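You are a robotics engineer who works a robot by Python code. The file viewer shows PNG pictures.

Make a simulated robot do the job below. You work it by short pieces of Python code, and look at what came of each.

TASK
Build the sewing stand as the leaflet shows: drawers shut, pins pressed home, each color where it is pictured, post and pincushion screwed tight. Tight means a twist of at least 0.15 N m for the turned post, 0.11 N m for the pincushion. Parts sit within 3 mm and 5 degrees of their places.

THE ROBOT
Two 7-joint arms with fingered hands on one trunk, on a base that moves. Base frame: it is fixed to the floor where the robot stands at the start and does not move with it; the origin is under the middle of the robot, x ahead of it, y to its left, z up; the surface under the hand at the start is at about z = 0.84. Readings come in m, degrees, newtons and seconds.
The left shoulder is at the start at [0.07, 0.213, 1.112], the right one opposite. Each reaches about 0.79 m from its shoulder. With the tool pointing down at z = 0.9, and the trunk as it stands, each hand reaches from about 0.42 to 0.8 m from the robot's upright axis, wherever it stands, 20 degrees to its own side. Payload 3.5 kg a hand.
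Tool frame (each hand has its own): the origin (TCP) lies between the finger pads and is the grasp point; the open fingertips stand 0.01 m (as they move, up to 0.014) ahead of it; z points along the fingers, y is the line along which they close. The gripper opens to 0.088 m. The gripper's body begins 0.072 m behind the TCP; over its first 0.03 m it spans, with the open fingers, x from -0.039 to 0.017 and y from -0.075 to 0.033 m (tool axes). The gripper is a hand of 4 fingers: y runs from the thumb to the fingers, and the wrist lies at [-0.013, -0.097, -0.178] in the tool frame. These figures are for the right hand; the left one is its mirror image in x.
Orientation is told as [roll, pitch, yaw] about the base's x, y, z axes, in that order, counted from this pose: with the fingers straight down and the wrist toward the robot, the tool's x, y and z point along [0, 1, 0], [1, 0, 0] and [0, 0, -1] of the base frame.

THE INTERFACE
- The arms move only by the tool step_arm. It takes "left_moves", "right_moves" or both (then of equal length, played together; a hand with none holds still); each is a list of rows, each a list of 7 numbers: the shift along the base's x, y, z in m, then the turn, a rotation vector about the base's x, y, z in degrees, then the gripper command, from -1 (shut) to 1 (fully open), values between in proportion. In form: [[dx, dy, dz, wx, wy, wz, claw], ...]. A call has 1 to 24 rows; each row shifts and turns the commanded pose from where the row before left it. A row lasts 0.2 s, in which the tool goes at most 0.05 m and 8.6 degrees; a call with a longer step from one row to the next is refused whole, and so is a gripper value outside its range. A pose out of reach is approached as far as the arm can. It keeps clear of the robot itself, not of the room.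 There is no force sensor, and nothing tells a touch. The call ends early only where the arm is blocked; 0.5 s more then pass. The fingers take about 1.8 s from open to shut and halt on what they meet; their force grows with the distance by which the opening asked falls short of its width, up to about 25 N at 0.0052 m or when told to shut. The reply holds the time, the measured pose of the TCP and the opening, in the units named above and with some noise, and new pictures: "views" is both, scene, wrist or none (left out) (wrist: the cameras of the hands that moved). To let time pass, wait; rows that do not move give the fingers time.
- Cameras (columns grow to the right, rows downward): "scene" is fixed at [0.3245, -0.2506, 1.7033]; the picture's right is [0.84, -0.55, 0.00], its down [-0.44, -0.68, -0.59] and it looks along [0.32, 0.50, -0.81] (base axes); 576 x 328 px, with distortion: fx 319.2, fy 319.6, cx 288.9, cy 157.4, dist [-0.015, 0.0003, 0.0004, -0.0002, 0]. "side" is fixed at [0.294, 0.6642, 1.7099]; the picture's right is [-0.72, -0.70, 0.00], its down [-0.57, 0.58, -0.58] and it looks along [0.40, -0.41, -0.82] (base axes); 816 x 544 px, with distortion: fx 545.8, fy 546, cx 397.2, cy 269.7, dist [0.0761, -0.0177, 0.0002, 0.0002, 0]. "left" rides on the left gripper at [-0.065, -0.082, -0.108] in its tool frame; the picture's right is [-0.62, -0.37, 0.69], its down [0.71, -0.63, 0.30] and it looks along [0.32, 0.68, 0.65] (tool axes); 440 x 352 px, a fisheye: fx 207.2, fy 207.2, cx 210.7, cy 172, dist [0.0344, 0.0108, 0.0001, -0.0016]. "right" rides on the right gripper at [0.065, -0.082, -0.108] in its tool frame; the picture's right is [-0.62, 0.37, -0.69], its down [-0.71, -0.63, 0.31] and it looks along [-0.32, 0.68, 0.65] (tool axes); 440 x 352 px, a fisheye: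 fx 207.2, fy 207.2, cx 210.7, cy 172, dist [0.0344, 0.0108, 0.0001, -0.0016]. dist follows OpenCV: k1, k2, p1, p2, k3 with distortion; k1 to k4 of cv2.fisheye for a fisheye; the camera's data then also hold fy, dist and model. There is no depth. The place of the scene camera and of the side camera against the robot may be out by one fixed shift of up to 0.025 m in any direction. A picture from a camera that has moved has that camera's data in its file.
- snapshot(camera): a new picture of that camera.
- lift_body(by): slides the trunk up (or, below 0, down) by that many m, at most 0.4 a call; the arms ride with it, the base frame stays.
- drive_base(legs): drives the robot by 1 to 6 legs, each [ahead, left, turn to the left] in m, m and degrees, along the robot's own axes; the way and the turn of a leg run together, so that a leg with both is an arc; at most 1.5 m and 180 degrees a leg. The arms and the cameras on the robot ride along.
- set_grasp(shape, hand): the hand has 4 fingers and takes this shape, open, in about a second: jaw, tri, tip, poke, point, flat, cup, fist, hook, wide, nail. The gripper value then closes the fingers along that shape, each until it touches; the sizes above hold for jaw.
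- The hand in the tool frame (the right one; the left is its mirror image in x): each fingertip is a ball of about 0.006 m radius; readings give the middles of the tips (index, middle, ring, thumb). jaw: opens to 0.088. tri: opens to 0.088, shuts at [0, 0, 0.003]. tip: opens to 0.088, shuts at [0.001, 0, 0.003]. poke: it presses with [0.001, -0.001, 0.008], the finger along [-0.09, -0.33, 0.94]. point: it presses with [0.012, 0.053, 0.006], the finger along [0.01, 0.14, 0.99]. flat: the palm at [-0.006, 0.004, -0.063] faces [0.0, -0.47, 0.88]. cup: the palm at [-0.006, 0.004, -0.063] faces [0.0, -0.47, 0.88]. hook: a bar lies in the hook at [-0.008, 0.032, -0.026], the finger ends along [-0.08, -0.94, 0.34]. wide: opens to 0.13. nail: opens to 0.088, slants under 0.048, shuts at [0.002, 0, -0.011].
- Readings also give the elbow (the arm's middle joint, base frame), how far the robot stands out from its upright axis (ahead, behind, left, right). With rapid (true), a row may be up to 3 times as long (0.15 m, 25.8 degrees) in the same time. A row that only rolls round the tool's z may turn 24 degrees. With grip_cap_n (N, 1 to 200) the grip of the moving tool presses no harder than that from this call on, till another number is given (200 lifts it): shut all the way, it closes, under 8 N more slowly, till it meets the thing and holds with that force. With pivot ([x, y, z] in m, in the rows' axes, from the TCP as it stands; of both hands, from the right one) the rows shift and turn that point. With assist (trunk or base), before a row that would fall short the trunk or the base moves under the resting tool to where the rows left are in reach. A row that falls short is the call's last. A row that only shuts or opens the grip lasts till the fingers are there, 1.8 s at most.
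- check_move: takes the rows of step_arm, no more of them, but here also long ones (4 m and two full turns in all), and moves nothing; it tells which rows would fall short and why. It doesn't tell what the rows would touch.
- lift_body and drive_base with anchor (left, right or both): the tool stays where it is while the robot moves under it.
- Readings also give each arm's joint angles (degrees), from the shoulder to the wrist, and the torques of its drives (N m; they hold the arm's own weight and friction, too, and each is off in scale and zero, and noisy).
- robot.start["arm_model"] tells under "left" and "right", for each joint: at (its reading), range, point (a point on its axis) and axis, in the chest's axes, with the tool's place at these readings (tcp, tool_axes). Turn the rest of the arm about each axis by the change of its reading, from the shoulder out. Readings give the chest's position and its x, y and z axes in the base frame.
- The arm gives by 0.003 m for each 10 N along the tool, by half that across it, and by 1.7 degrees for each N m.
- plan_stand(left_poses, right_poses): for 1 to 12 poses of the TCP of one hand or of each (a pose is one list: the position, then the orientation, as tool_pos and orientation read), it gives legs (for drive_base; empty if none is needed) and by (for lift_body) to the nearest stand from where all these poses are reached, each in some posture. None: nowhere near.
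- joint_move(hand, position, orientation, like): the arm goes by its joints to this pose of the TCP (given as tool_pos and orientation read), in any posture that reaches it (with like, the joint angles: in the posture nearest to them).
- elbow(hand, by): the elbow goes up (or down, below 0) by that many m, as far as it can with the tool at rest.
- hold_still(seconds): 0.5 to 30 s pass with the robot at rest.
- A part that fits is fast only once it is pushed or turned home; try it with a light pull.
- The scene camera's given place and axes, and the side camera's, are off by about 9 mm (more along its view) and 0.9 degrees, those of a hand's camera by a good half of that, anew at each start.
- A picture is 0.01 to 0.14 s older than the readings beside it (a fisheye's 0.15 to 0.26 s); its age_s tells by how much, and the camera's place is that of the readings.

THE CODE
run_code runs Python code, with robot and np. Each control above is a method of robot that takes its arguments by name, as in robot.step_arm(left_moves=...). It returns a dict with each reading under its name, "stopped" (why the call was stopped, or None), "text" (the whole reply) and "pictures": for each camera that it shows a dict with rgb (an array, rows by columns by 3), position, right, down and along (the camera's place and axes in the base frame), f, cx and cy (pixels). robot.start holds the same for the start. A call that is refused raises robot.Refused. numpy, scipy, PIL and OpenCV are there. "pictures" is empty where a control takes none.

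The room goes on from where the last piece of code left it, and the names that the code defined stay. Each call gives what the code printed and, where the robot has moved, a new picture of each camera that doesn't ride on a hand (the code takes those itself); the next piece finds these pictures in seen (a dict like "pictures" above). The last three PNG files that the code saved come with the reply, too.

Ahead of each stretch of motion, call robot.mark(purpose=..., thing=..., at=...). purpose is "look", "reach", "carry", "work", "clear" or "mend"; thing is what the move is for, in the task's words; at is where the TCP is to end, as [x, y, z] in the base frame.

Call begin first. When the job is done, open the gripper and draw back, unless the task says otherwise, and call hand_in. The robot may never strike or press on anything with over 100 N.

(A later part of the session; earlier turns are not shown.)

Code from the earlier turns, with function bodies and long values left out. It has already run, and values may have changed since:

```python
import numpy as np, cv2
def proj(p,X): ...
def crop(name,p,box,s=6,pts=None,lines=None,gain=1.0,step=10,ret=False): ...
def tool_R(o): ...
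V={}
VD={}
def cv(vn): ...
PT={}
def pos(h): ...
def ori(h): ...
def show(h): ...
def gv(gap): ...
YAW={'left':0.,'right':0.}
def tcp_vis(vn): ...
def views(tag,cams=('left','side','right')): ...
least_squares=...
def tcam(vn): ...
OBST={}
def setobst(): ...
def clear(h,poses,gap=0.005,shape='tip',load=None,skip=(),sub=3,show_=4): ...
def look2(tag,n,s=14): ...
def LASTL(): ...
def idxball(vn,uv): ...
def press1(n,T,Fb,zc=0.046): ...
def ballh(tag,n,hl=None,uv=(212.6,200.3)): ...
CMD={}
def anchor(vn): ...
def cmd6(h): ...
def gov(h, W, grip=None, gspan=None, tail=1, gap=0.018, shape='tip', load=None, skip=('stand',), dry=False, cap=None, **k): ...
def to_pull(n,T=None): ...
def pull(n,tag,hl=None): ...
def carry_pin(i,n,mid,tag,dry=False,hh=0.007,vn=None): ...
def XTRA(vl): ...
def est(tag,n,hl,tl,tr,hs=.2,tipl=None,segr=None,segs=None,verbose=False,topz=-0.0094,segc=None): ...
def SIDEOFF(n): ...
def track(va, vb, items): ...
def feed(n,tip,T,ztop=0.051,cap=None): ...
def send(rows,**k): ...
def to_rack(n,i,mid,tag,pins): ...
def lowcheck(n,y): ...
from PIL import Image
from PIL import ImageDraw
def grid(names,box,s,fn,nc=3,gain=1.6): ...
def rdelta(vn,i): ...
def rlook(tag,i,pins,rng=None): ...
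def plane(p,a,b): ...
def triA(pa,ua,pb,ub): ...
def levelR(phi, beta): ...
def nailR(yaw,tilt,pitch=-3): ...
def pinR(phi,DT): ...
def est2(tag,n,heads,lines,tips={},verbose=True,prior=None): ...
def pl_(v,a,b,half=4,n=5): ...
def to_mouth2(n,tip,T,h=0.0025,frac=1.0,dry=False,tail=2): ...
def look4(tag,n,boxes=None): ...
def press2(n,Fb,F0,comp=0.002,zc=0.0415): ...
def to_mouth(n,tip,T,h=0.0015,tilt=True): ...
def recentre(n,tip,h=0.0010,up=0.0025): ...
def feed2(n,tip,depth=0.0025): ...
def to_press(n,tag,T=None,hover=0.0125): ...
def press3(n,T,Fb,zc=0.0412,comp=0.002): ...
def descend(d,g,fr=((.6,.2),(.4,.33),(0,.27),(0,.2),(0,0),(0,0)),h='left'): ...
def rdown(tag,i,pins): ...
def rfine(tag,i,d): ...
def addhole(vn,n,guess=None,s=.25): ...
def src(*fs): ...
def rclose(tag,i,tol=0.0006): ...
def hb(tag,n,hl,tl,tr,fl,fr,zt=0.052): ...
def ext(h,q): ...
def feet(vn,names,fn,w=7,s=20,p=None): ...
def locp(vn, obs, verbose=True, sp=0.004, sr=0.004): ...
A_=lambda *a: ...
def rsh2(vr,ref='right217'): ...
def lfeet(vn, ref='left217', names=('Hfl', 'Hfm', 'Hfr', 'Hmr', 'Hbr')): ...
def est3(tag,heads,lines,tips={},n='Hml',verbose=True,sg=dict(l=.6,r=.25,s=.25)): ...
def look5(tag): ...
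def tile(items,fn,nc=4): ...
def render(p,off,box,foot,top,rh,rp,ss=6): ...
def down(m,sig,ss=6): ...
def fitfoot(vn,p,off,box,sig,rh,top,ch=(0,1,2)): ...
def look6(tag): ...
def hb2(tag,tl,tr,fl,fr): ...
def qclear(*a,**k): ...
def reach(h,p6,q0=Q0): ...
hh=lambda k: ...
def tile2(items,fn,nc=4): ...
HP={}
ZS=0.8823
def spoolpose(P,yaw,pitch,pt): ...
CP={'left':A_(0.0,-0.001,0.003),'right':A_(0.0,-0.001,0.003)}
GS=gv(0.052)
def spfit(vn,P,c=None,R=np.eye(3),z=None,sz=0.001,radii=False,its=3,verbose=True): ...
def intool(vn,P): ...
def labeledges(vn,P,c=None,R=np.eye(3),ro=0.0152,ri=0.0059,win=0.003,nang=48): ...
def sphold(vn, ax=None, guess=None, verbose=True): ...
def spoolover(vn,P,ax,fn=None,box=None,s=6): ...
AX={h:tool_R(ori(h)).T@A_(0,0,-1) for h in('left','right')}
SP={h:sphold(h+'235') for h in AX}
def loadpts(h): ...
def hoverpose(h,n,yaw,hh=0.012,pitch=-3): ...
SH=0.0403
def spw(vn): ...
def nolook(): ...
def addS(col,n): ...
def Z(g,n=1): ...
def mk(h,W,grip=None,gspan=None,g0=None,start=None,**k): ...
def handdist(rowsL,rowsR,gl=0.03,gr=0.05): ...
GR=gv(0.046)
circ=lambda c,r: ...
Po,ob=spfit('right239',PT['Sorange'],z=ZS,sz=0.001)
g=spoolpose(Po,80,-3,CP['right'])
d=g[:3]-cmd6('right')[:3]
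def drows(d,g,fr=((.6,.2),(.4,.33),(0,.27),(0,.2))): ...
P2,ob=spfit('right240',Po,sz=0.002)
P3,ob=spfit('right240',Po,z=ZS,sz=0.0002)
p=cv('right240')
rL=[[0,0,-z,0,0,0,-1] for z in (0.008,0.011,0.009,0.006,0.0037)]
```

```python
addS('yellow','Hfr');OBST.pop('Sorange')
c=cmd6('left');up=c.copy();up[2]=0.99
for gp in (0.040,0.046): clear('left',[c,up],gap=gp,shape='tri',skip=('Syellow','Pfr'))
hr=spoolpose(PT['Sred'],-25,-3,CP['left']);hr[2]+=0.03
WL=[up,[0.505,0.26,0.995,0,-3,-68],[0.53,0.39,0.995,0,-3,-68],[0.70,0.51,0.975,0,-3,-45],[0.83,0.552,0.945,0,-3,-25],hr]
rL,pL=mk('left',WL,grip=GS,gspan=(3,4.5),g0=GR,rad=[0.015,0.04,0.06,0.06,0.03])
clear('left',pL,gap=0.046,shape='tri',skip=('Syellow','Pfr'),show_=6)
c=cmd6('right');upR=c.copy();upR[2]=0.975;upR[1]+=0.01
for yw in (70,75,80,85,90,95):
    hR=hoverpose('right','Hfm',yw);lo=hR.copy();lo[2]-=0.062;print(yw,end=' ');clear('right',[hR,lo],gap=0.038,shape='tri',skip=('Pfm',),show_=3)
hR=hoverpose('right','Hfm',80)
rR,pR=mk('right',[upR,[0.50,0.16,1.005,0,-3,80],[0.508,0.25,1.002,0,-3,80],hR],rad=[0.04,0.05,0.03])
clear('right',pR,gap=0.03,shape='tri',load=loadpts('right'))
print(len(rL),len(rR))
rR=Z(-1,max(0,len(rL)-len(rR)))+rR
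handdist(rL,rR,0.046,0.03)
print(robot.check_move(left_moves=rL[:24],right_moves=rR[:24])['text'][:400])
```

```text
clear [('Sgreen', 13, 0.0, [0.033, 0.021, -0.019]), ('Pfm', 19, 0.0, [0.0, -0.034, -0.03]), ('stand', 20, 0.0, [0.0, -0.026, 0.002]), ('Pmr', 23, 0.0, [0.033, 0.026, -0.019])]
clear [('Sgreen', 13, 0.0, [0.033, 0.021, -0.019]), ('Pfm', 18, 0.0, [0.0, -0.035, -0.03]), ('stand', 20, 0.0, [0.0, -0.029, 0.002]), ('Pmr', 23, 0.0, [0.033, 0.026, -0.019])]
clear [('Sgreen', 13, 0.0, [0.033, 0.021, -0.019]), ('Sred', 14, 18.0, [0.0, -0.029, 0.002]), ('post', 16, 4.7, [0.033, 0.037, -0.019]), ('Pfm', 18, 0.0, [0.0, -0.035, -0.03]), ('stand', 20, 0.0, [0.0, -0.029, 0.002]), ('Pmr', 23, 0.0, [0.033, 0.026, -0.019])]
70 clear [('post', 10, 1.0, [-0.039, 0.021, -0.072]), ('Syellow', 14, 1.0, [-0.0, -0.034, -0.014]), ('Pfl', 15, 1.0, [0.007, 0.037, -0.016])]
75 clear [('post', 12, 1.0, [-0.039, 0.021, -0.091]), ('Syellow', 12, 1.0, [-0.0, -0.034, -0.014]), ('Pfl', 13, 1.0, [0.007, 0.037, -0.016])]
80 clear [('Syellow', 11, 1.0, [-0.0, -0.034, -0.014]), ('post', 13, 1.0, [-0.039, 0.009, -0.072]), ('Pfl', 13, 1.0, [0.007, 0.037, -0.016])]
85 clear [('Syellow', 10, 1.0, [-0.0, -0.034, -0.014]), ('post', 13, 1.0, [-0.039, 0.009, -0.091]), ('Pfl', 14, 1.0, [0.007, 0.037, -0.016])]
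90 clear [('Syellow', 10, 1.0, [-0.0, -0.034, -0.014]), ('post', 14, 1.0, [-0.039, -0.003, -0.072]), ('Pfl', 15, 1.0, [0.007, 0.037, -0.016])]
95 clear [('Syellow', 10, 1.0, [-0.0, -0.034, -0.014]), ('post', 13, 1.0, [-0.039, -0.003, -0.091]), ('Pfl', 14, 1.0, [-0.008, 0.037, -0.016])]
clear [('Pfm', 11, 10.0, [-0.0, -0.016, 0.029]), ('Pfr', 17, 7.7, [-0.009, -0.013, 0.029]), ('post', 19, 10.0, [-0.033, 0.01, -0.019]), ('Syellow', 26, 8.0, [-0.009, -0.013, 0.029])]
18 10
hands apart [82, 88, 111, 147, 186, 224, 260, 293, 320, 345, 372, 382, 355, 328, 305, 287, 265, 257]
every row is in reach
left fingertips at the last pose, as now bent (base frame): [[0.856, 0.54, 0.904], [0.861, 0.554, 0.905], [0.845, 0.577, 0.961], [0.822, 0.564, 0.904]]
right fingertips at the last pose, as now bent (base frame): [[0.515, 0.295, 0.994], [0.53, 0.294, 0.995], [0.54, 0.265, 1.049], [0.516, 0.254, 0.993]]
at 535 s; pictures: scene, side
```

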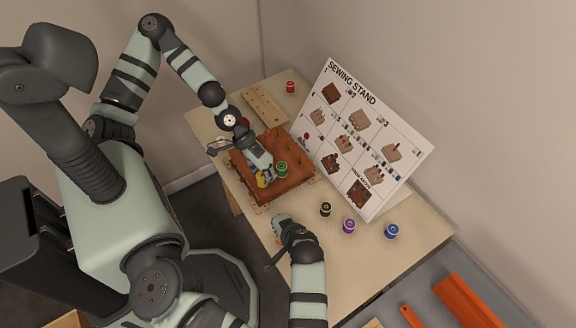

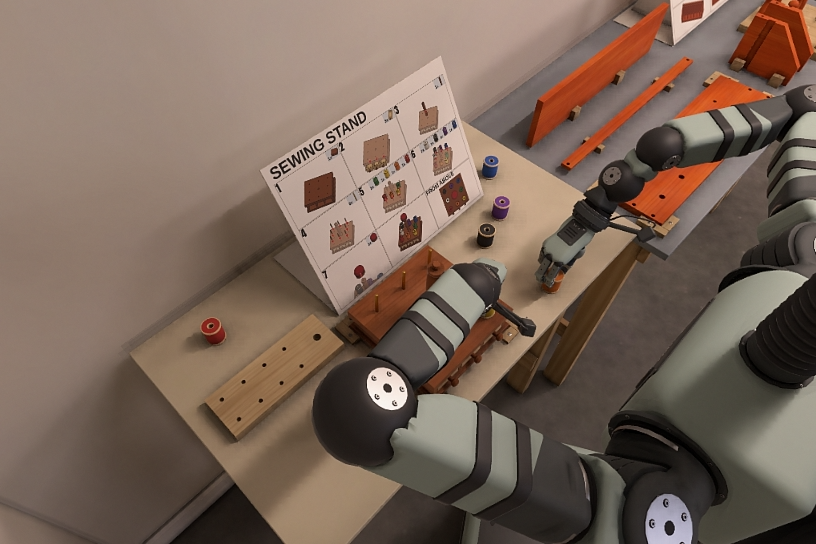

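```python
rR=rR[3:]
robot.mark(purpose='clear',thing='yellow spool',at=[float(v) for v in up[:3]])
send({'left':Z(GR,2)});show('left')
robot.mark(purpose='reach',thing='red spool (left hand), while the right carries the orange spool to its pin',at=[float(v) for v in hr[:3]])
send({'left':rL+Z(GS,2),'right':rR+Z(-1,2)});YAW['left']=-25;show('left');show('right')
views(242)
Image.fromarray(V['right242']['rgb']).resize((1100,880),Image.LANCZOS).save('a.png')
Image.fromarray(V['left242']['rgb']).resize((1100,880),Image.LANCZOS).save('b.png')
```

```text
left t 536.7 pos [0.5214 0.2119 0.9322] ori [  0.2  -2.8 -68.1] gap 0.0462 q [124.6, 34.2, 60.7, 130.0, 29.9, 2.4, -61.4] stop None chest [0.143, 0.2026, 1.1079]
left t 541.6 pos [0.8417 0.5549 0.9076] ori [  0.1  -2.7 -25.3] gap 0.0519 q [102.4, 31.4, 47.6, 35.4, 26.6, -38.9, -79.4] stop None chest [0.1439, 0.2059, 1.1073]
right t 541.6 pos [0.5218 0.276  0.9973] ori [ 0.2 -2.8 80.1] gap 0.0253 q [116.4, 23.3, 84.8, 115.4, 44.5, -11.2, -65.4] stop None chest [0.1439, 0.2059, 1.1073]
at 542 s; pictures: scene, side, a.png, b.png
```

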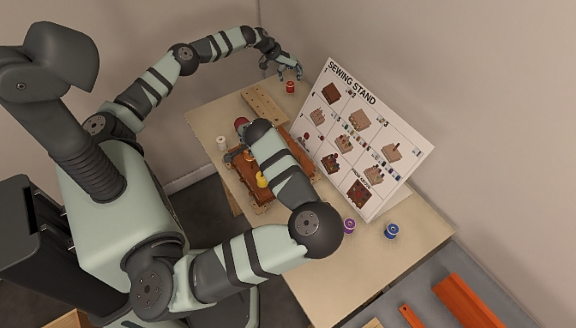

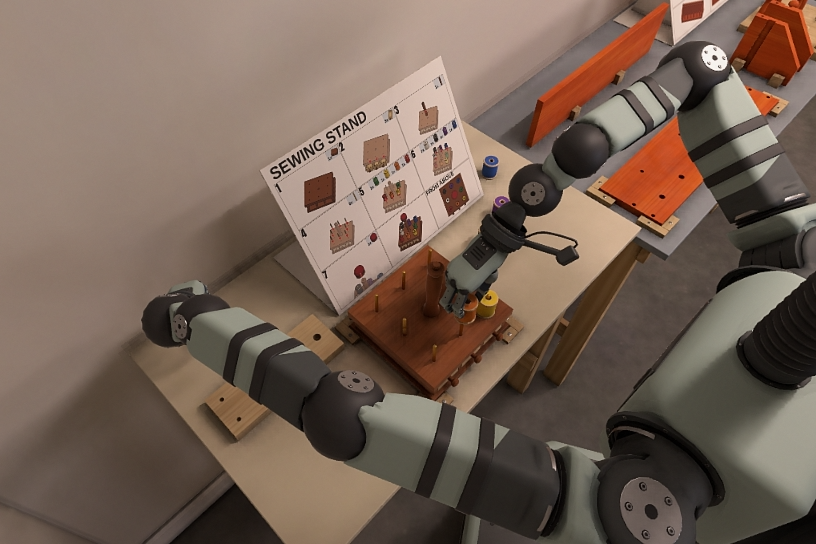

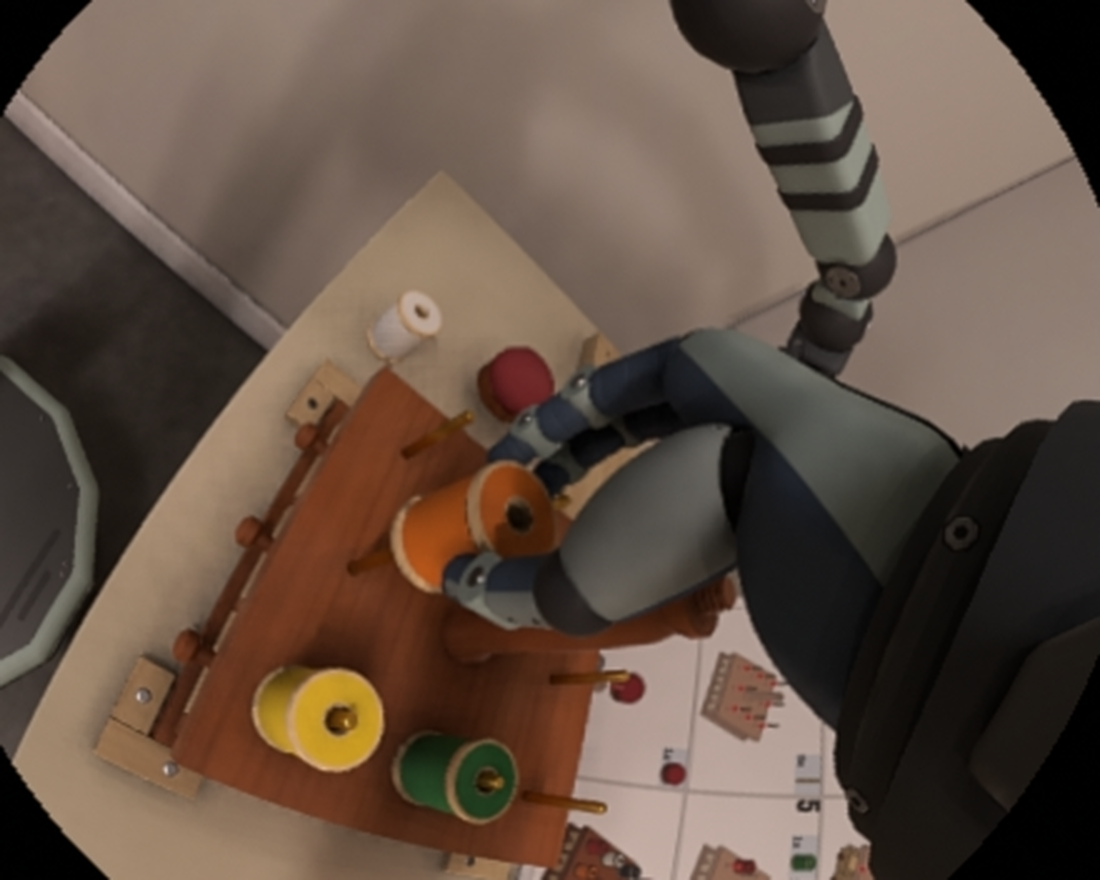

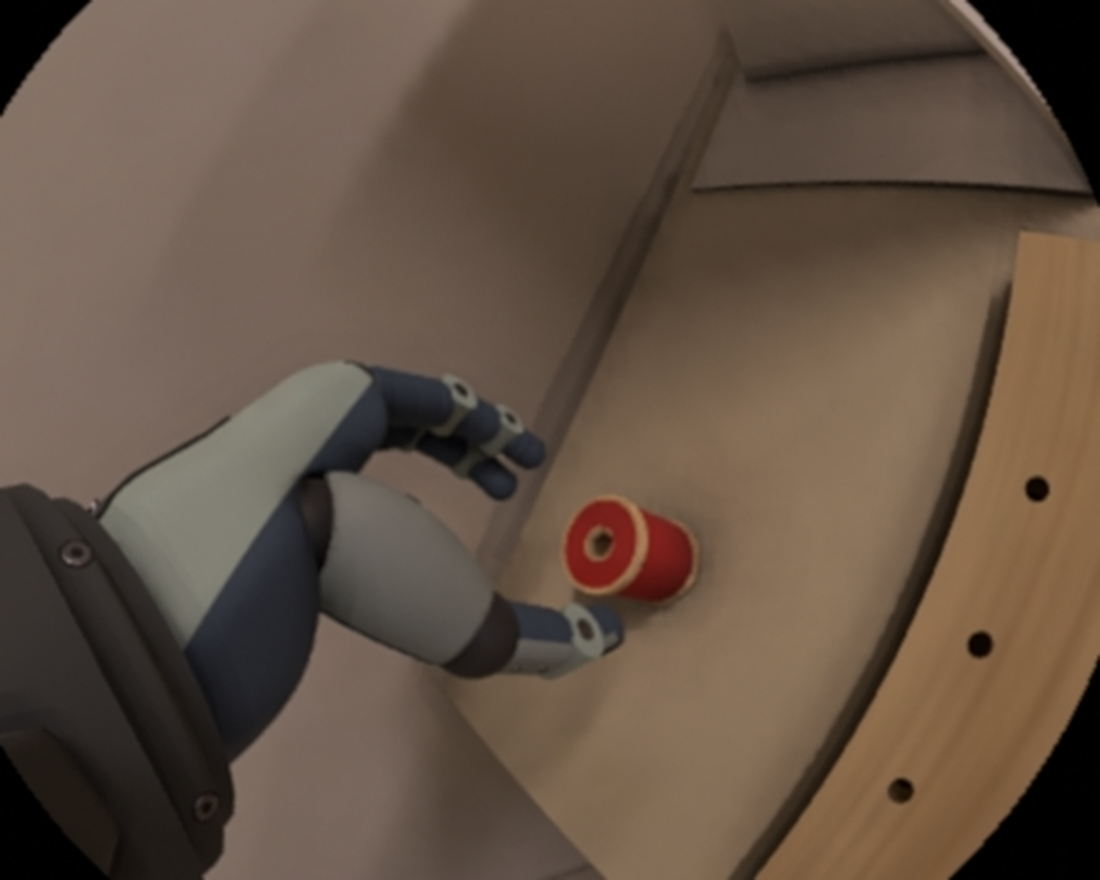

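```python
def marks(vn,items,fn,w=7,s=20):
    p=cv(vn);ims=[]
    for k in items:
        X=HP[k[1:]] if k[0]=='^' else PT[k]
        u=proj(p,X)[0];c=u.round().astype(int);im=crop('x.png',V[vn],(c[0]-w,c[1]-w,c[0]+w,c[1]+w),s,gain=1.6,pts=[u],step=5,ret=True)
        ImageDraw.Draw(im).text((5,im.height-12),k+' %.1f %.1f'%tuple(u),fill=(255,255,0));ims.append(im)
    nc=4;O=Image.new('RGB',(nc*ims[0].width,((len(ims)-1)//nc+1)*ims[0].height))
    for i,im in enumerate(ims): O.paste(im,((i%nc)*im.width,(i//nc)*im.height))
    O.save(fn)
def locm(vn,d,**k): return locp(vn,[((HP[n[1:]] if n[0]=='^' else PT[n]),np.array(u,float),.8 if n[0]=='^' else .4) for n,u in d.items()],**k)
marks('right242',['Hfl','Hfm','Hbm','Hbr','^Hfl','^Hbm','^Hbr','^Hfr'],'a.png')
Pr,ob=spfit('left242',PT['Sred'],z=ZS,sz=0.001);print(((Pr-PT['Sred'])*1000).round(1),((tcp_vis('left242')-pos('left'))*1000).round(1))
p=cv('left242');crop('c.png',V['left242'],(210,180,300,260),8,lines=[proj(p,circ(Pr,.0166)),proj(p,circ(Pr-[0,0,SH],.0166))],pts=[o[0] for o in ob][::3])
sp=sphold('right242',guess=SP['right']);spoolover('right242',sp,AX['right']).save('b.png')
```

```text
left242 top [0.8415 0.5523 0.8828] radii [14.7  6.2] n 48 48 rms 0.11
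[1.4 0.  0.5] [-0.1  0.2 -0.7]
right242 top in tool [-1.1 -0.7 -7. ] radii [14.6   5.67] n 25 31 tips res [ 0.2 -0.2 -0.1]
at 542 s; pictures: a.png, c.png, b.png
```

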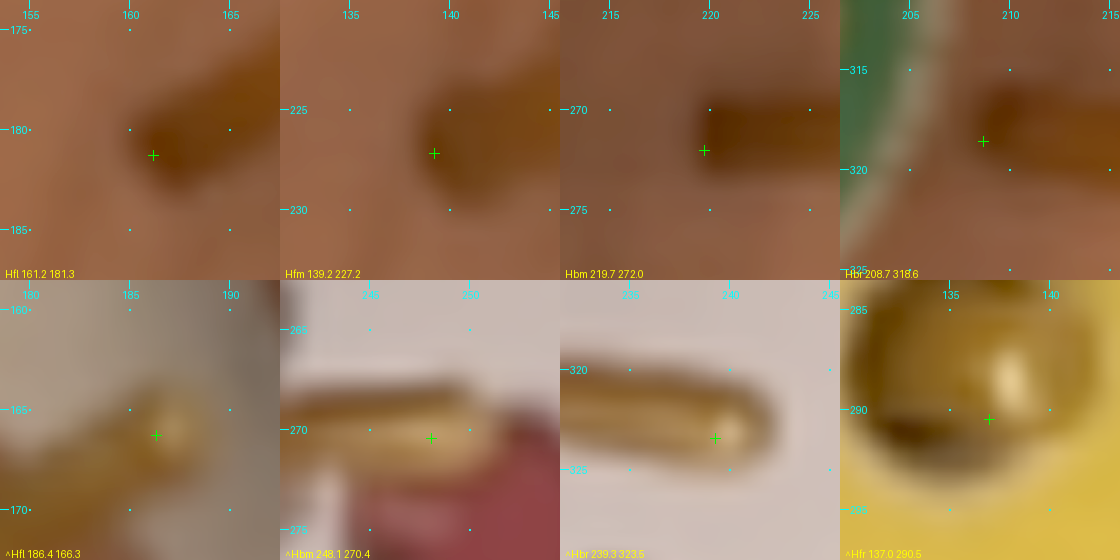

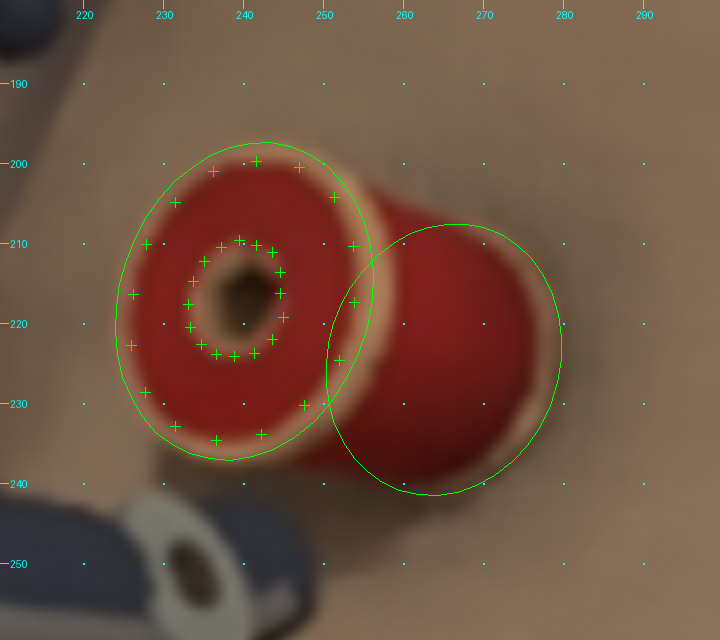

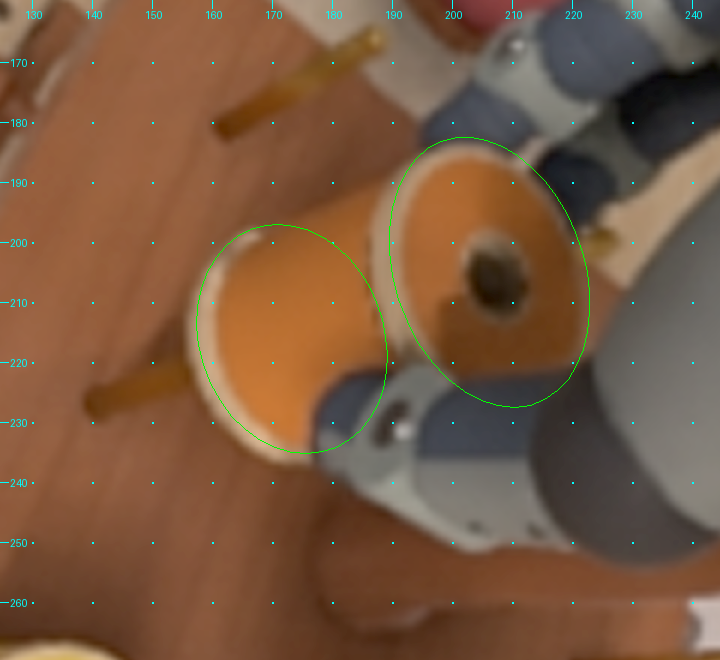

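```python
locm('right242',{'Hfl':(162.3,180.9),'Hfm':(140.8,227.0),'Hbm':(220.8,271.3),'Hbr':(210.2,317.9),'^Hfl':(186.7,166.1),'^Hbm':(249.0,270.3),'^Hbr':(239.8,322.4),'^Hfr':(138.3,288.4)})
from scipy.ndimage import map_coordinates,gaussian_filter
def rimfit(vn,top,ax,verbose=True,r=0.0168):
    # lower rim's outer edge (pale ring against a darker ground): lateral shift of the bottom in the tool frame
    tc=tcam(vn);e1=np.cross([0,1,0],ax);e1/=np.linalg.norm(e1);e2=np.cross(ax,e1);B=top+ax*SH
    im=gaussian_filter(V[vn]['rgb'][...,2].astype(float),0.6);w=tc['position']-B;a0=np.arctan2(w@e2,w@e1);obs=[]
    for a in a0+np.radians(np.arange(-75,76,5)):
        n=np.cos(a)*e1+np.sin(a)*e2;rr=np.linspace(r-0.0025,r+0.003,45);U=proj(tc,B+np.outer(rr,n));v=map_coordinates(im,[U[:,1],U[:,0]],order=1);g=-np.gradient(v);i=g.argmax()
        if 1<i<43 and g[i]>1.2: obs.append((a,rr[i],U[i],g[i]))
    A=np.array([[np.cos(o[0]),np.sin(o[0])] for o in obs]);y=np.array([o[1]-r for o in obs])
    s=least_squares(lambda d:(A@d-y)/0.0003,np.zeros(2),loss='cauchy',x_scale=.001);d=s.x[0]*e1+s.x[1]*e2
    if verbose: print(vn,'bottom shift',(d*1000).round(1),'n',len(obs),'med',(np.median(np.abs(s.fun))*.3).round(2))
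    return B+d,[o[2] for o in obs]
def t2w(vn,P):
    c=cv(vn);tc=tcam(vn);Rc=np.c_[c['right'],c['down'],c['along']];Rt=np.c_[tc['right'],tc['down'],tc['along']];return c['position']+Rc@Rt.T@(P-tc['position'])
print('at grasp');B0,_=rimfit('right241',SP['right'],AX['right'])
B,us=rimfit('right242',SP['right'],AX['right']);print('bottom-head',((t2w('right242',B)-HP['Hfm'])*1000).round(1),'unshifted',((t2w('right242',SP['right']+AX['right']*SH)-HP['Hfm'])*1000).round(1))
crop('b.png',V['right242'],(125,160,245,270),7,gain=1.5,pts=us,lines=[proj(cv('right242'),np.array([PT['Hfm'],HP['Hfm']]))])
rimfit('right237',A_(-0.0027,-0.001,-0.0086),AX['right'])
```

```text
right242 [-0.5  0.6 -1.3] [ 0.06 -0.13  0.14] res [[0.0, 0.2], [-0.2, -0.3], [-0.1, 0.1], [-0.4, -0.1], [0.7, -0.1], [0.0, -0.6], [0.6, 0.1], [0.4, 1.0]] vis-read [-2.6 -0.7  1. ]
at grasp
right241 bottom shift [-0.3  1.3  0.1] n 7 med 0.22
right242 bottom shift [-0.7 -0.5 -0. ] n 31 med 0.28
bottom-head [-0.9 -3.3 15. ] unshifted [-1.6 -2.7 15. ]
right237 bottom shift [1.8 0.3 0. ] n 19 med 0.18
at 542 s; pictures: b.png
```

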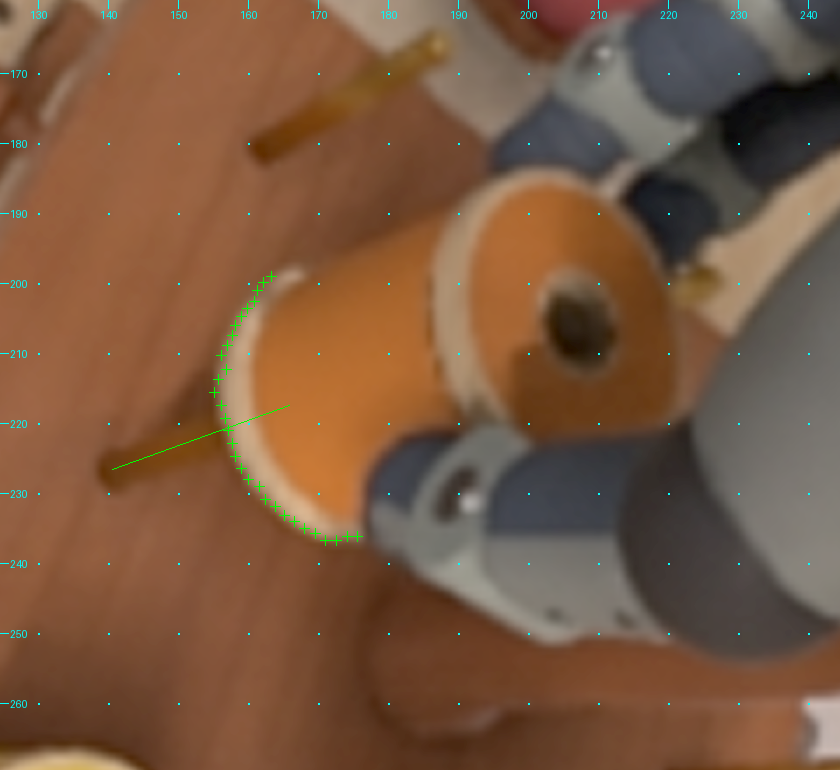

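```python
anchor('right242');anchor('left242');PT['Sred']=Pr
g=spoolpose(Pr,-25,-3,CP['left']);d=g[:3]-cmd6('left')[:3];print((d*1000).round(1))
robot.mark(purpose='carry',thing='orange spool onto its pin, while the left hand reaches the red spool',at=[0.5224,0.2788,0.933])
rR=[[0.0004,0.0019,-0.004,0,0,0,-1],[0.0002,0.0009,-0.005,0,0,0,-1],[0,0,-0.006,0,0,0,-1],[0,0,-0.006,0,0,0,-1],[0,0,-0.005,0,0,0,-1]]
send({'right':rR+Z(-1,2),'left':drows(d,GS)+Z(GS,3)});show('left');show('right')
views(243)
sp=sphold('right243',guess=SP['right']);B2,us=rimfit('right243',SP['right'],AX['right'])
crop('b.png',V['right243'],(125,160,245,270),7,gain=1.5,pts=us)
p=cv('left243');crop('c.png',V['left243'],(175,160,295,270),6,gain=1.3,lines=[proj(p,circ(Pr,.0166)),proj(p,circ(Pr-[0,0,SH],.0166))]);print('red in tool',(intool('left243',Pr)*1000).round(1))
```

```text
[  0.7  -3.1 -31. ]
left t 543.0 pos [0.8433 0.5504 0.8754] ori [  0.   -2.7 -25.3] gap 0.0519 q [98.4, 31.0, 48.3, 34.7, 23.4, -37.1, -78.6] stop None chest [0.144, 0.206, 1.1073]
right t 543.0 pos [0.5217 0.2793 0.9718] ori [ 0.2 -2.8 80.1] gap 0.0253 q [113.9, 22.4, 82.4, 115.8, 42.8, -7.6, -66.9] stop None chest [0.144, 0.206, 1.1073]
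right243 top in tool [-0.9 -0.9 -7.2] radii [14.58  5.76] n 24 29 tips res [-1.7  0.2 -0.5]
right243 bottom shift [-0.9 -0.9 -0. ] n 31 med 0.11
red in tool [-0.2 -0.7 -5.7]
at 543 s; pictures: scene, side, b.png, c.png
```

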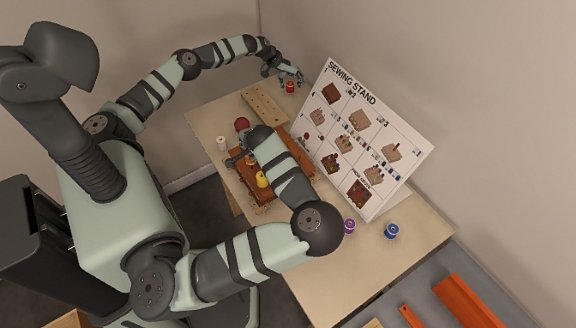

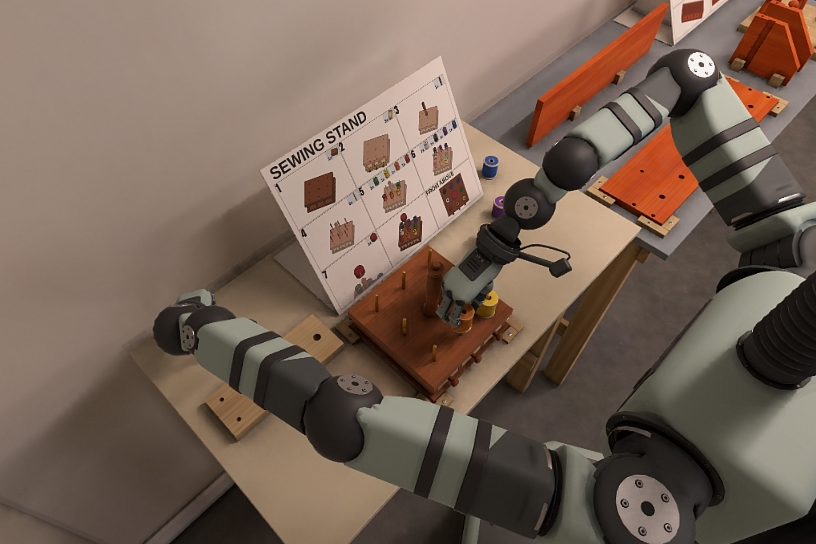

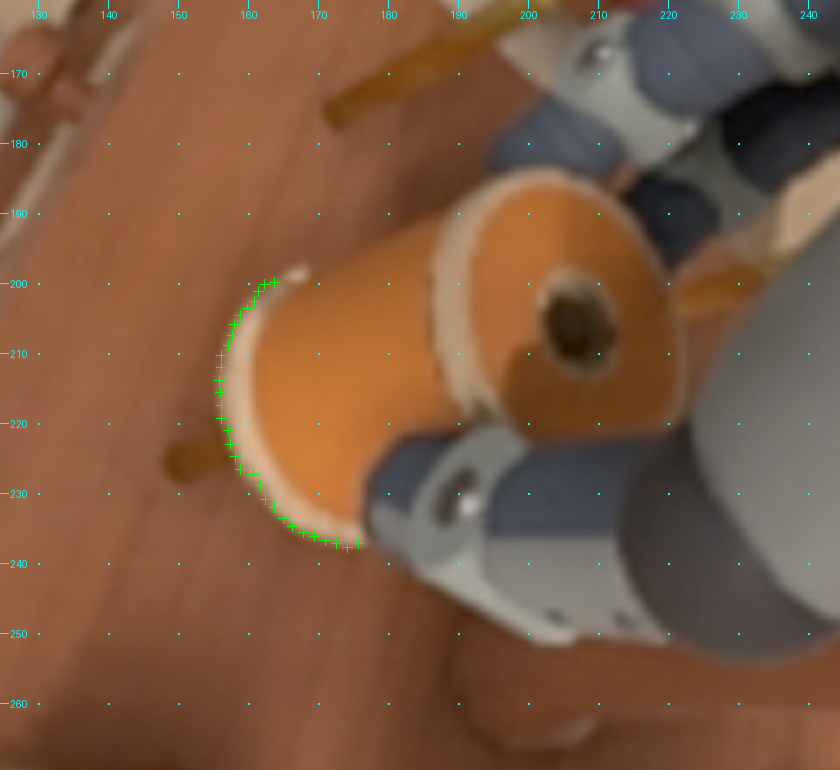

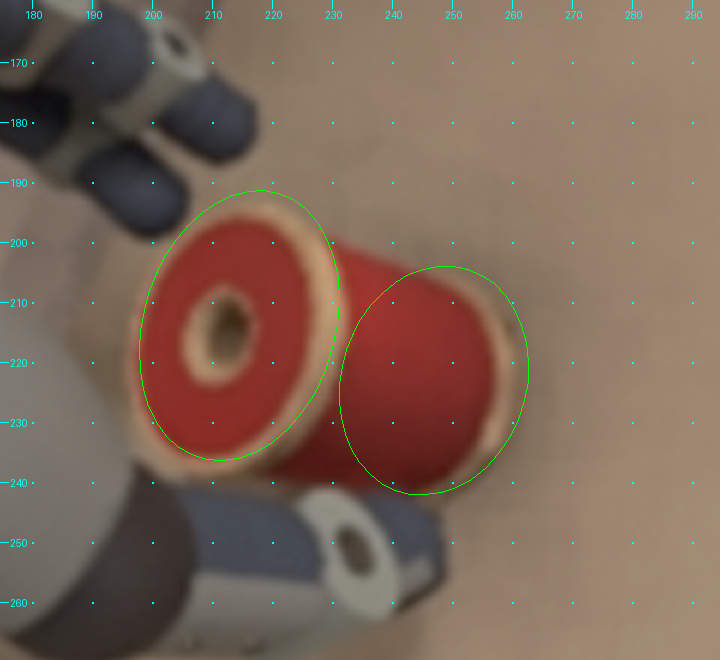

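```python
robot.mark(purpose='carry',thing='orange spool down its pin, while the left hand grips the red spool',at=[0.5217,0.2793,0.934])
rR=[[0,0,-z,0,0,0,-1] for z in (0.008,0.011,0.009,0.006,0.004)]
send({'right':rR+Z(-1,4),'left':Z(-1,9)},grip_cap_n=5);show('left');show('right')
views(244)
sp=sphold('right244',guess=SP['right']);B2,us=rimfit('right244',SP['right'],AX['right'])
crop('b.png',V['right244'],(115,160,245,290),6,gain=1.5,pts=us)
AX['left']=tool_R(ori('left')).T@A_(0,0,-1);SP['left']=sphold('left244',guess=A_(0.001,-0.001,-0.007));rimfit('left244',SP['left'],AX['left'])
spoolover('left244',SP['left'],AX['left']).save('c.png')
```

```text
left t 545.0 pos [0.8435 0.5507 0.8763] ori [  0.1  -2.7 -25.3] gap 0.0253 q [98.0, 30.9, 48.3, 34.4, 23.2, -37.1, -78.6] stop None chest [0.1434, 0.2063, 1.1097]
right t 545.0 pos [0.5216 0.2782 0.9352] ori [ 0.2 -3.  80.1] gap 0.0261 q [108.6, 22.0, 79.8, 116.4, 41.0, -2.2, -70.5] stop None chest [0.1434, 0.2063, 1.1097]
right244 top in tool [-0.9 -2.5 -8.3] radii [14.61  6.58] n 21 23 tips res [ 0.4 -0.5 -0.5]
right244 bottom shift [-1.4 -0.1 -0. ] n 30 med 0.14
left244 top in tool [ 5.2 -1.  -6.1] radii [14.59  6.11] n 39 46 tips res [ 0.4 -0.1  0.1]
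left244 bottom shift [0. 1. 0.] n 1 med 0.0
at 545 s; pictures: scene, side, b.png, c.png
```

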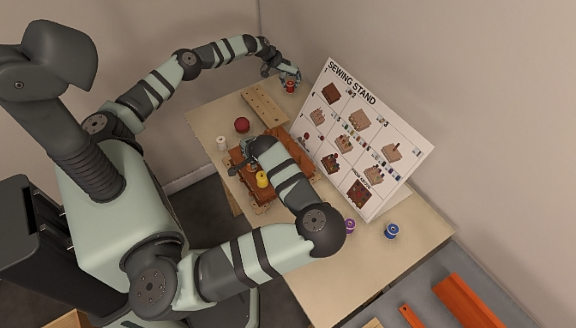

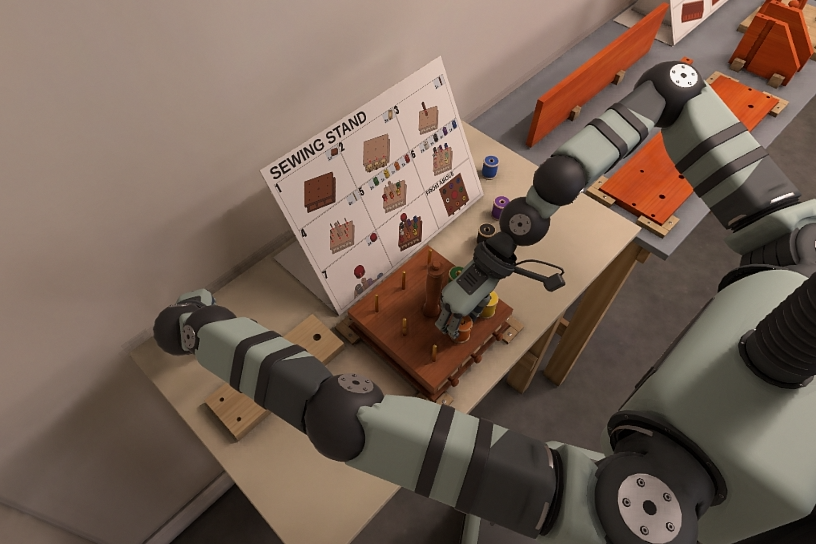

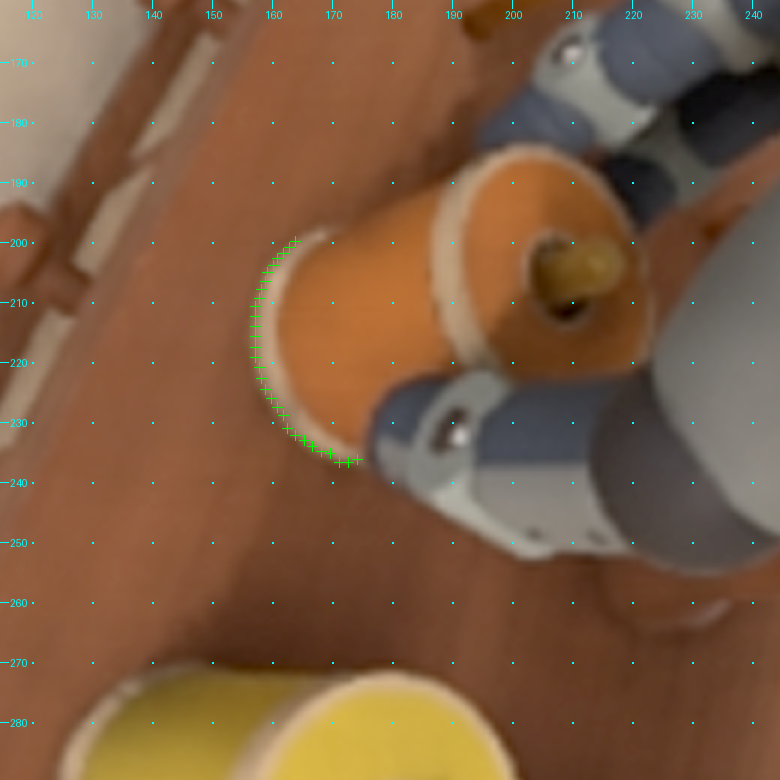

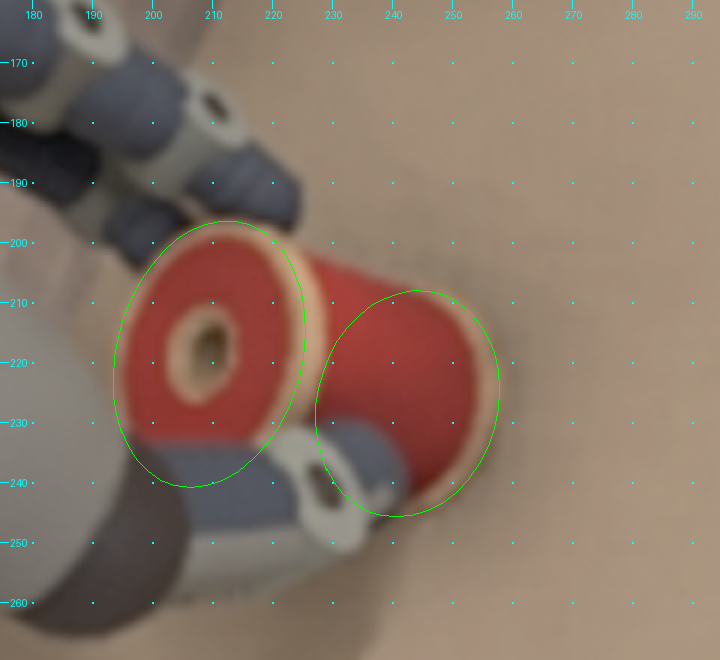

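```python
for vn,sp in (('left244',SP['left']),('left240',A_(-0.001,-0.0005,-0.0103)),('right243',SP['right'])):
    T=V[vn]['tips'];h=V[vn]['cam'];w=T[[0,1,3]]-sp;print(vn,(T*1000).round(1).tolist(),'angles',np.degrees(np.arctan2(w[:,1],w[:,0])).round(0),'r',(np.linalg.norm(w[:,:2],axis=1)*1000).round(1))
```

```text
left244 [[-8.2, 15.6, 4.3], [8.7, 19.5, 4.4], [21.1, -6.0, -51.1], [-0.5, -22.2, 3.1]] angles [ 129.   80. -105.] r [21.3 20.9 21.9]
left240 [[-7.8, 19.6, 4.2], [7.2, 18.6, 1.9], [20.9, -4.9, -53.1], [0.3, -22.4, 1.6]] angles [109.  67. -87.] r [21.2 20.8 21.9]
right243 [[7.5, 16.8, 4.5], [-8.5, 18.7, 3.5], [-20.8, -3.6, -54.3], [0.5, -22.6, 3.8]] angles [ 67. 112. -88.] r [20.1 22.1 20.9]
at 545 s; pictures: none, as the robot has not moved
```

```python
addS('orange','Hfm');OBST.pop('Sred')
c=cmd6('right');up=c.copy();up[2]=0.99
clear('right',[c,up],gap=0.044,shape='tri',skip=('Sorange','Pfm'))
GR=gv(0.044)
robot.mark(purpose='clear',thing='orange spool, while the left hand lifts the red spool',at=[float(v) for v in up[:3]])
send({'right':Z(GR,6),'left':[[0,0,z,0,0,0,-1] for z in(0.004,0.008,0.008,0.005)]+Z(-1,2)});show('left');show('right')
views(245,('left','right'))
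sp=sphold('left245',guess=SP['left']);spoolover('left245',SP['left'],AX['left']).save('c.png');print((V['left245']['tips']*1000).round(1))
crop('b.png',V['right245'],(115,160,245,290),6,gain=1.5)
```

```text
clear [('Syellow', 9, 0.0, [-0.0, -0.036, -0.014]), ('Pfl', 11, 0.0, [0.007, 0.039, -0.016]), ('post', 13, 0.0, [-0.039, 0.009, -0.072]), ('Pfr', 19, 0.0, [-0.0, -0.035, -0.03])]
left t 546.7 pos [0.8428 0.5535 0.901 ] ori [  0.   -2.8 -25.3] gap 0.0249 q [101.8, 31.2, 48.6, 35.1, 27.1, -38.4, -80.0] stop None chest [0.1425, 0.2062, 1.1051]
right t 546.7 pos [0.521  0.2799 0.9323] ori [ 0.2 -2.9 80.1] gap 0.0443 q [109.1, 22.0, 80.1, 116.5, 41.2, -2.5, -70.0] stop None chest [0.1425, 0.2062, 1.1051]
left245 top in tool [ 5.8 -1.2 -5.5] radii [14.57  6.19] n 37 40 tips res [-0.4  0.3  0.2]
[[ -6.7  15.5   3.1]
 [  8.4  19.9   2.7]
 [ 20.7  -3.6 -53.5]
 [ -0.5 -22.2   3.1]]
at 547 s; pictures: scene, side, c.png, b.png
```

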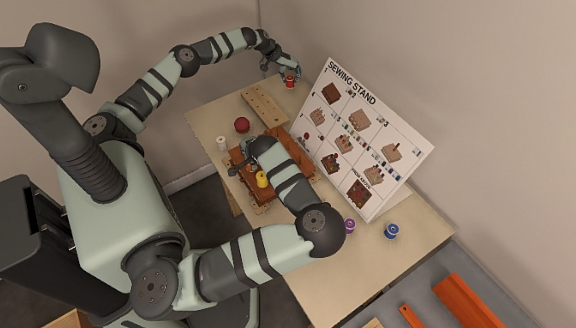

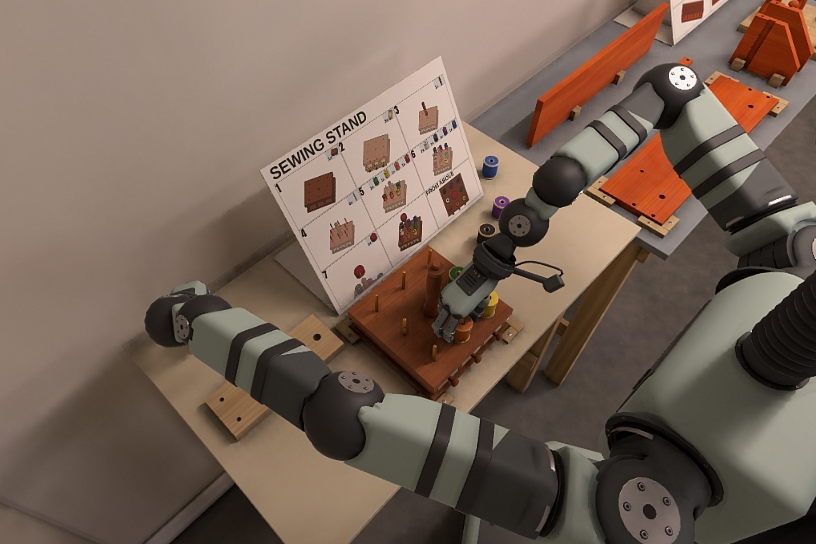

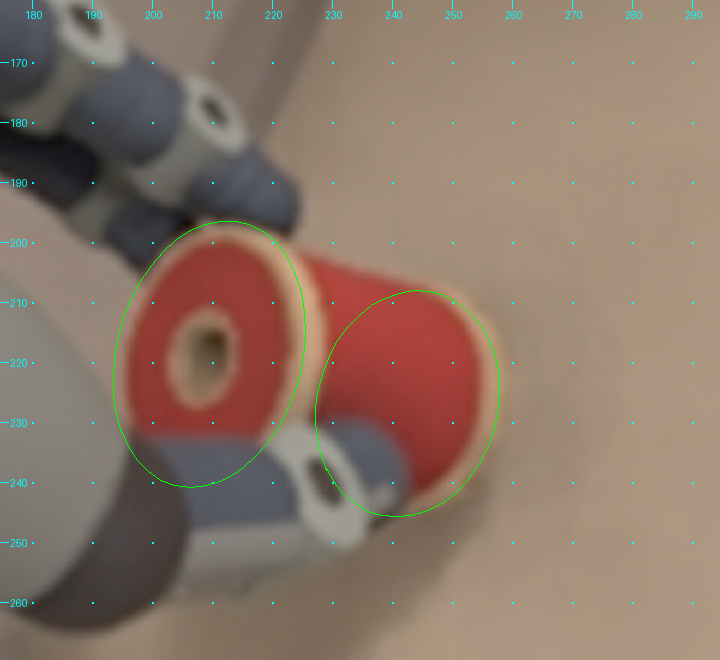

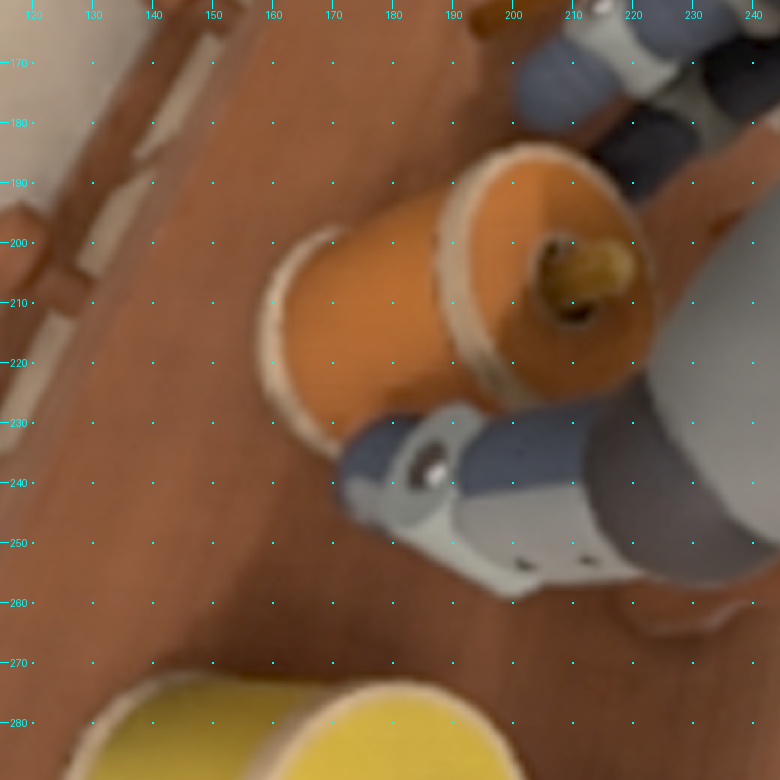

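```python
SP['left']=A_(0.0055,-0.0011,-0.0058)
hb=spoolpose(PT['Sblack'],80,-3,CP['right']);lo=hb.copy();hb[2]+=0.03
clear('right',[hb,lo],gap=0.052,shape='tri',skip=('Sblack',))
WR=[up,[0.512,0.22,0.995,0,-3,80],[0.53,0.14,0.99,0,-3,80],[0.63,0.058,0.945,0,-3,80],hb]
rR,pR=mk('right',WR,grip=GS,gspan=(2,4),g0=GR,rad=[0.015,0.04,0.05,0.03])
clear('right',pR,gap=0.046,shape='tri',skip=('Sorange','Pfm'),show_=6)
for yw in (-50,-55,-60,-65,-70,-75):
    h_=hoverpose('left','Hfl',yw);lo=h_.copy();lo[2]-=0.062;print(yw,end=' ');clear('left',[h_,lo],gap=0.044,shape='tri',skip=('Pfl',),show_=3)
hL=hoverpose('left','Hfl',-62)
WL=[[0.835,0.55,0.95,0,-3,-27],[0.70,0.50,0.99,0,-3,-48],[0.54,0.385,1.003,0,-3,-62],hL]
rL,pL=mk('left',WL,rad=[0.04,0.06,0.04])
clear('left',pL,gap=0.03,shape='tri',load=loadpts('left'))
print(len(rL),len(rR));handdist(rL,rR,0.03,0.046)
print(robot.check_move(left_moves=(rL+Z(-1,10))[:14],right_moves=(rR+Z(GS,10))[:14])['text'][:400])
```

```text
clear [('Spurple', 25, 1.0, [-0.0, -0.038, -0.022]), ('leaflet', 67, 1.0, [-0.033, 0.037, -0.019]), ('stand', 72, 0.7, [0.007, 0.042, -0.01]), ('Sgreen', 101, 0.0, [0.007, 0.042, -0.01])]
clear [('Syellow', 9, 0.0, [-0.0, -0.037, -0.014]), ('Pfl', 10, 0.0, [0.007, 0.04, -0.016]), ('post', 13, 0.0, [-0.039, 0.009, -0.072]), ('Sblack', 14, 12.0, [-0.0, -0.029, 0.002]), ('Pfr', 18, 0.0, [-0.0, -0.035, -0.03]), ('stud', 20, 0.0, [-0.039, 0.009, -0.072])]
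-50 clear [('Sorange', 10, 1.0, [-0.007, 0.039, -0.01]), ('Pml', 19, 1.0, [0.033, 0.037, -0.019]), ('Pfm', 22, 1.0, [-0.007, 0.039, -0.016])]
-55 clear [('Sorange', 7, 1.0, [-0.007, 0.039, -0.01]), ('Pfm', 19, 1.0, [-0.007, 0.039, -0.016]), ('Pml', 22, 1.0, [0.033, 0.037, -0.019])]
-60 clear [('Sorange', 5, 1.0, [-0.007, 0.039, -0.01]), ('Pfm', 17, 1.0, [-0.007, 0.039, -0.016]), ('stand', 24, 1.0, [0.0, -0.028, 0.002])]
-65 clear [('Sorange', 4, 1.0, [-0.007, 0.039, -0.01]), ('Pfm', 15, 1.0, [-0.007, 0.039, -0.016]), ('stand', 24, 1.0, [0.0, -0.028, 0.002])]
-70 clear [('Sorange', 3, 1.0, [-0.007, 0.039, -0.01]), ('Pfm', 15, 1.0, [-0.007, 0.039, -0.016]), ('stand', 24, 1.0, [0.0, -0.028, 0.002])]
-75 clear [('Sorange', 3, 1.0, [-0.007, 0.039, -0.01]), ('Pfm', 14, 1.0, [-0.007, 0.039, -0.016]), ('stand', 24, 1.0, [0.0, -0.028, 0.002])]
clear [('Pfl', 11, 13.3, [-0.003, 0.006, 0.031]), ('post', 36, 14.0, [0.008, 0.037, -0.033]), ('wall', 41, 0.0, [0.033, 0.037, -0.019]), ('Sorange', 42, 14.0, [-0.003, 0.006, 0.031])]
14 12
hands apart [260, 256, 258, 274, 294, 314, 299, 283, 274, 275, 270, 256, 238, 232]
every row is in reach
left fingertips at the last pose, as now bent (base frame): [[0.518, 0.321, 0.996], [0.532, 0.325, 0.996], [0.532, 0.354, 1.051], [0.506, 0.357, 0.993]]
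right fingertips at the last pose, as now bent (base frame): [[0.637, 0.083, 0.901], [0.653, 0.081, 0.902], [0.659, 0.042, 0.951], [0.635, 0.026, 0.899]]
at 547 s; pictures: scene, side
```

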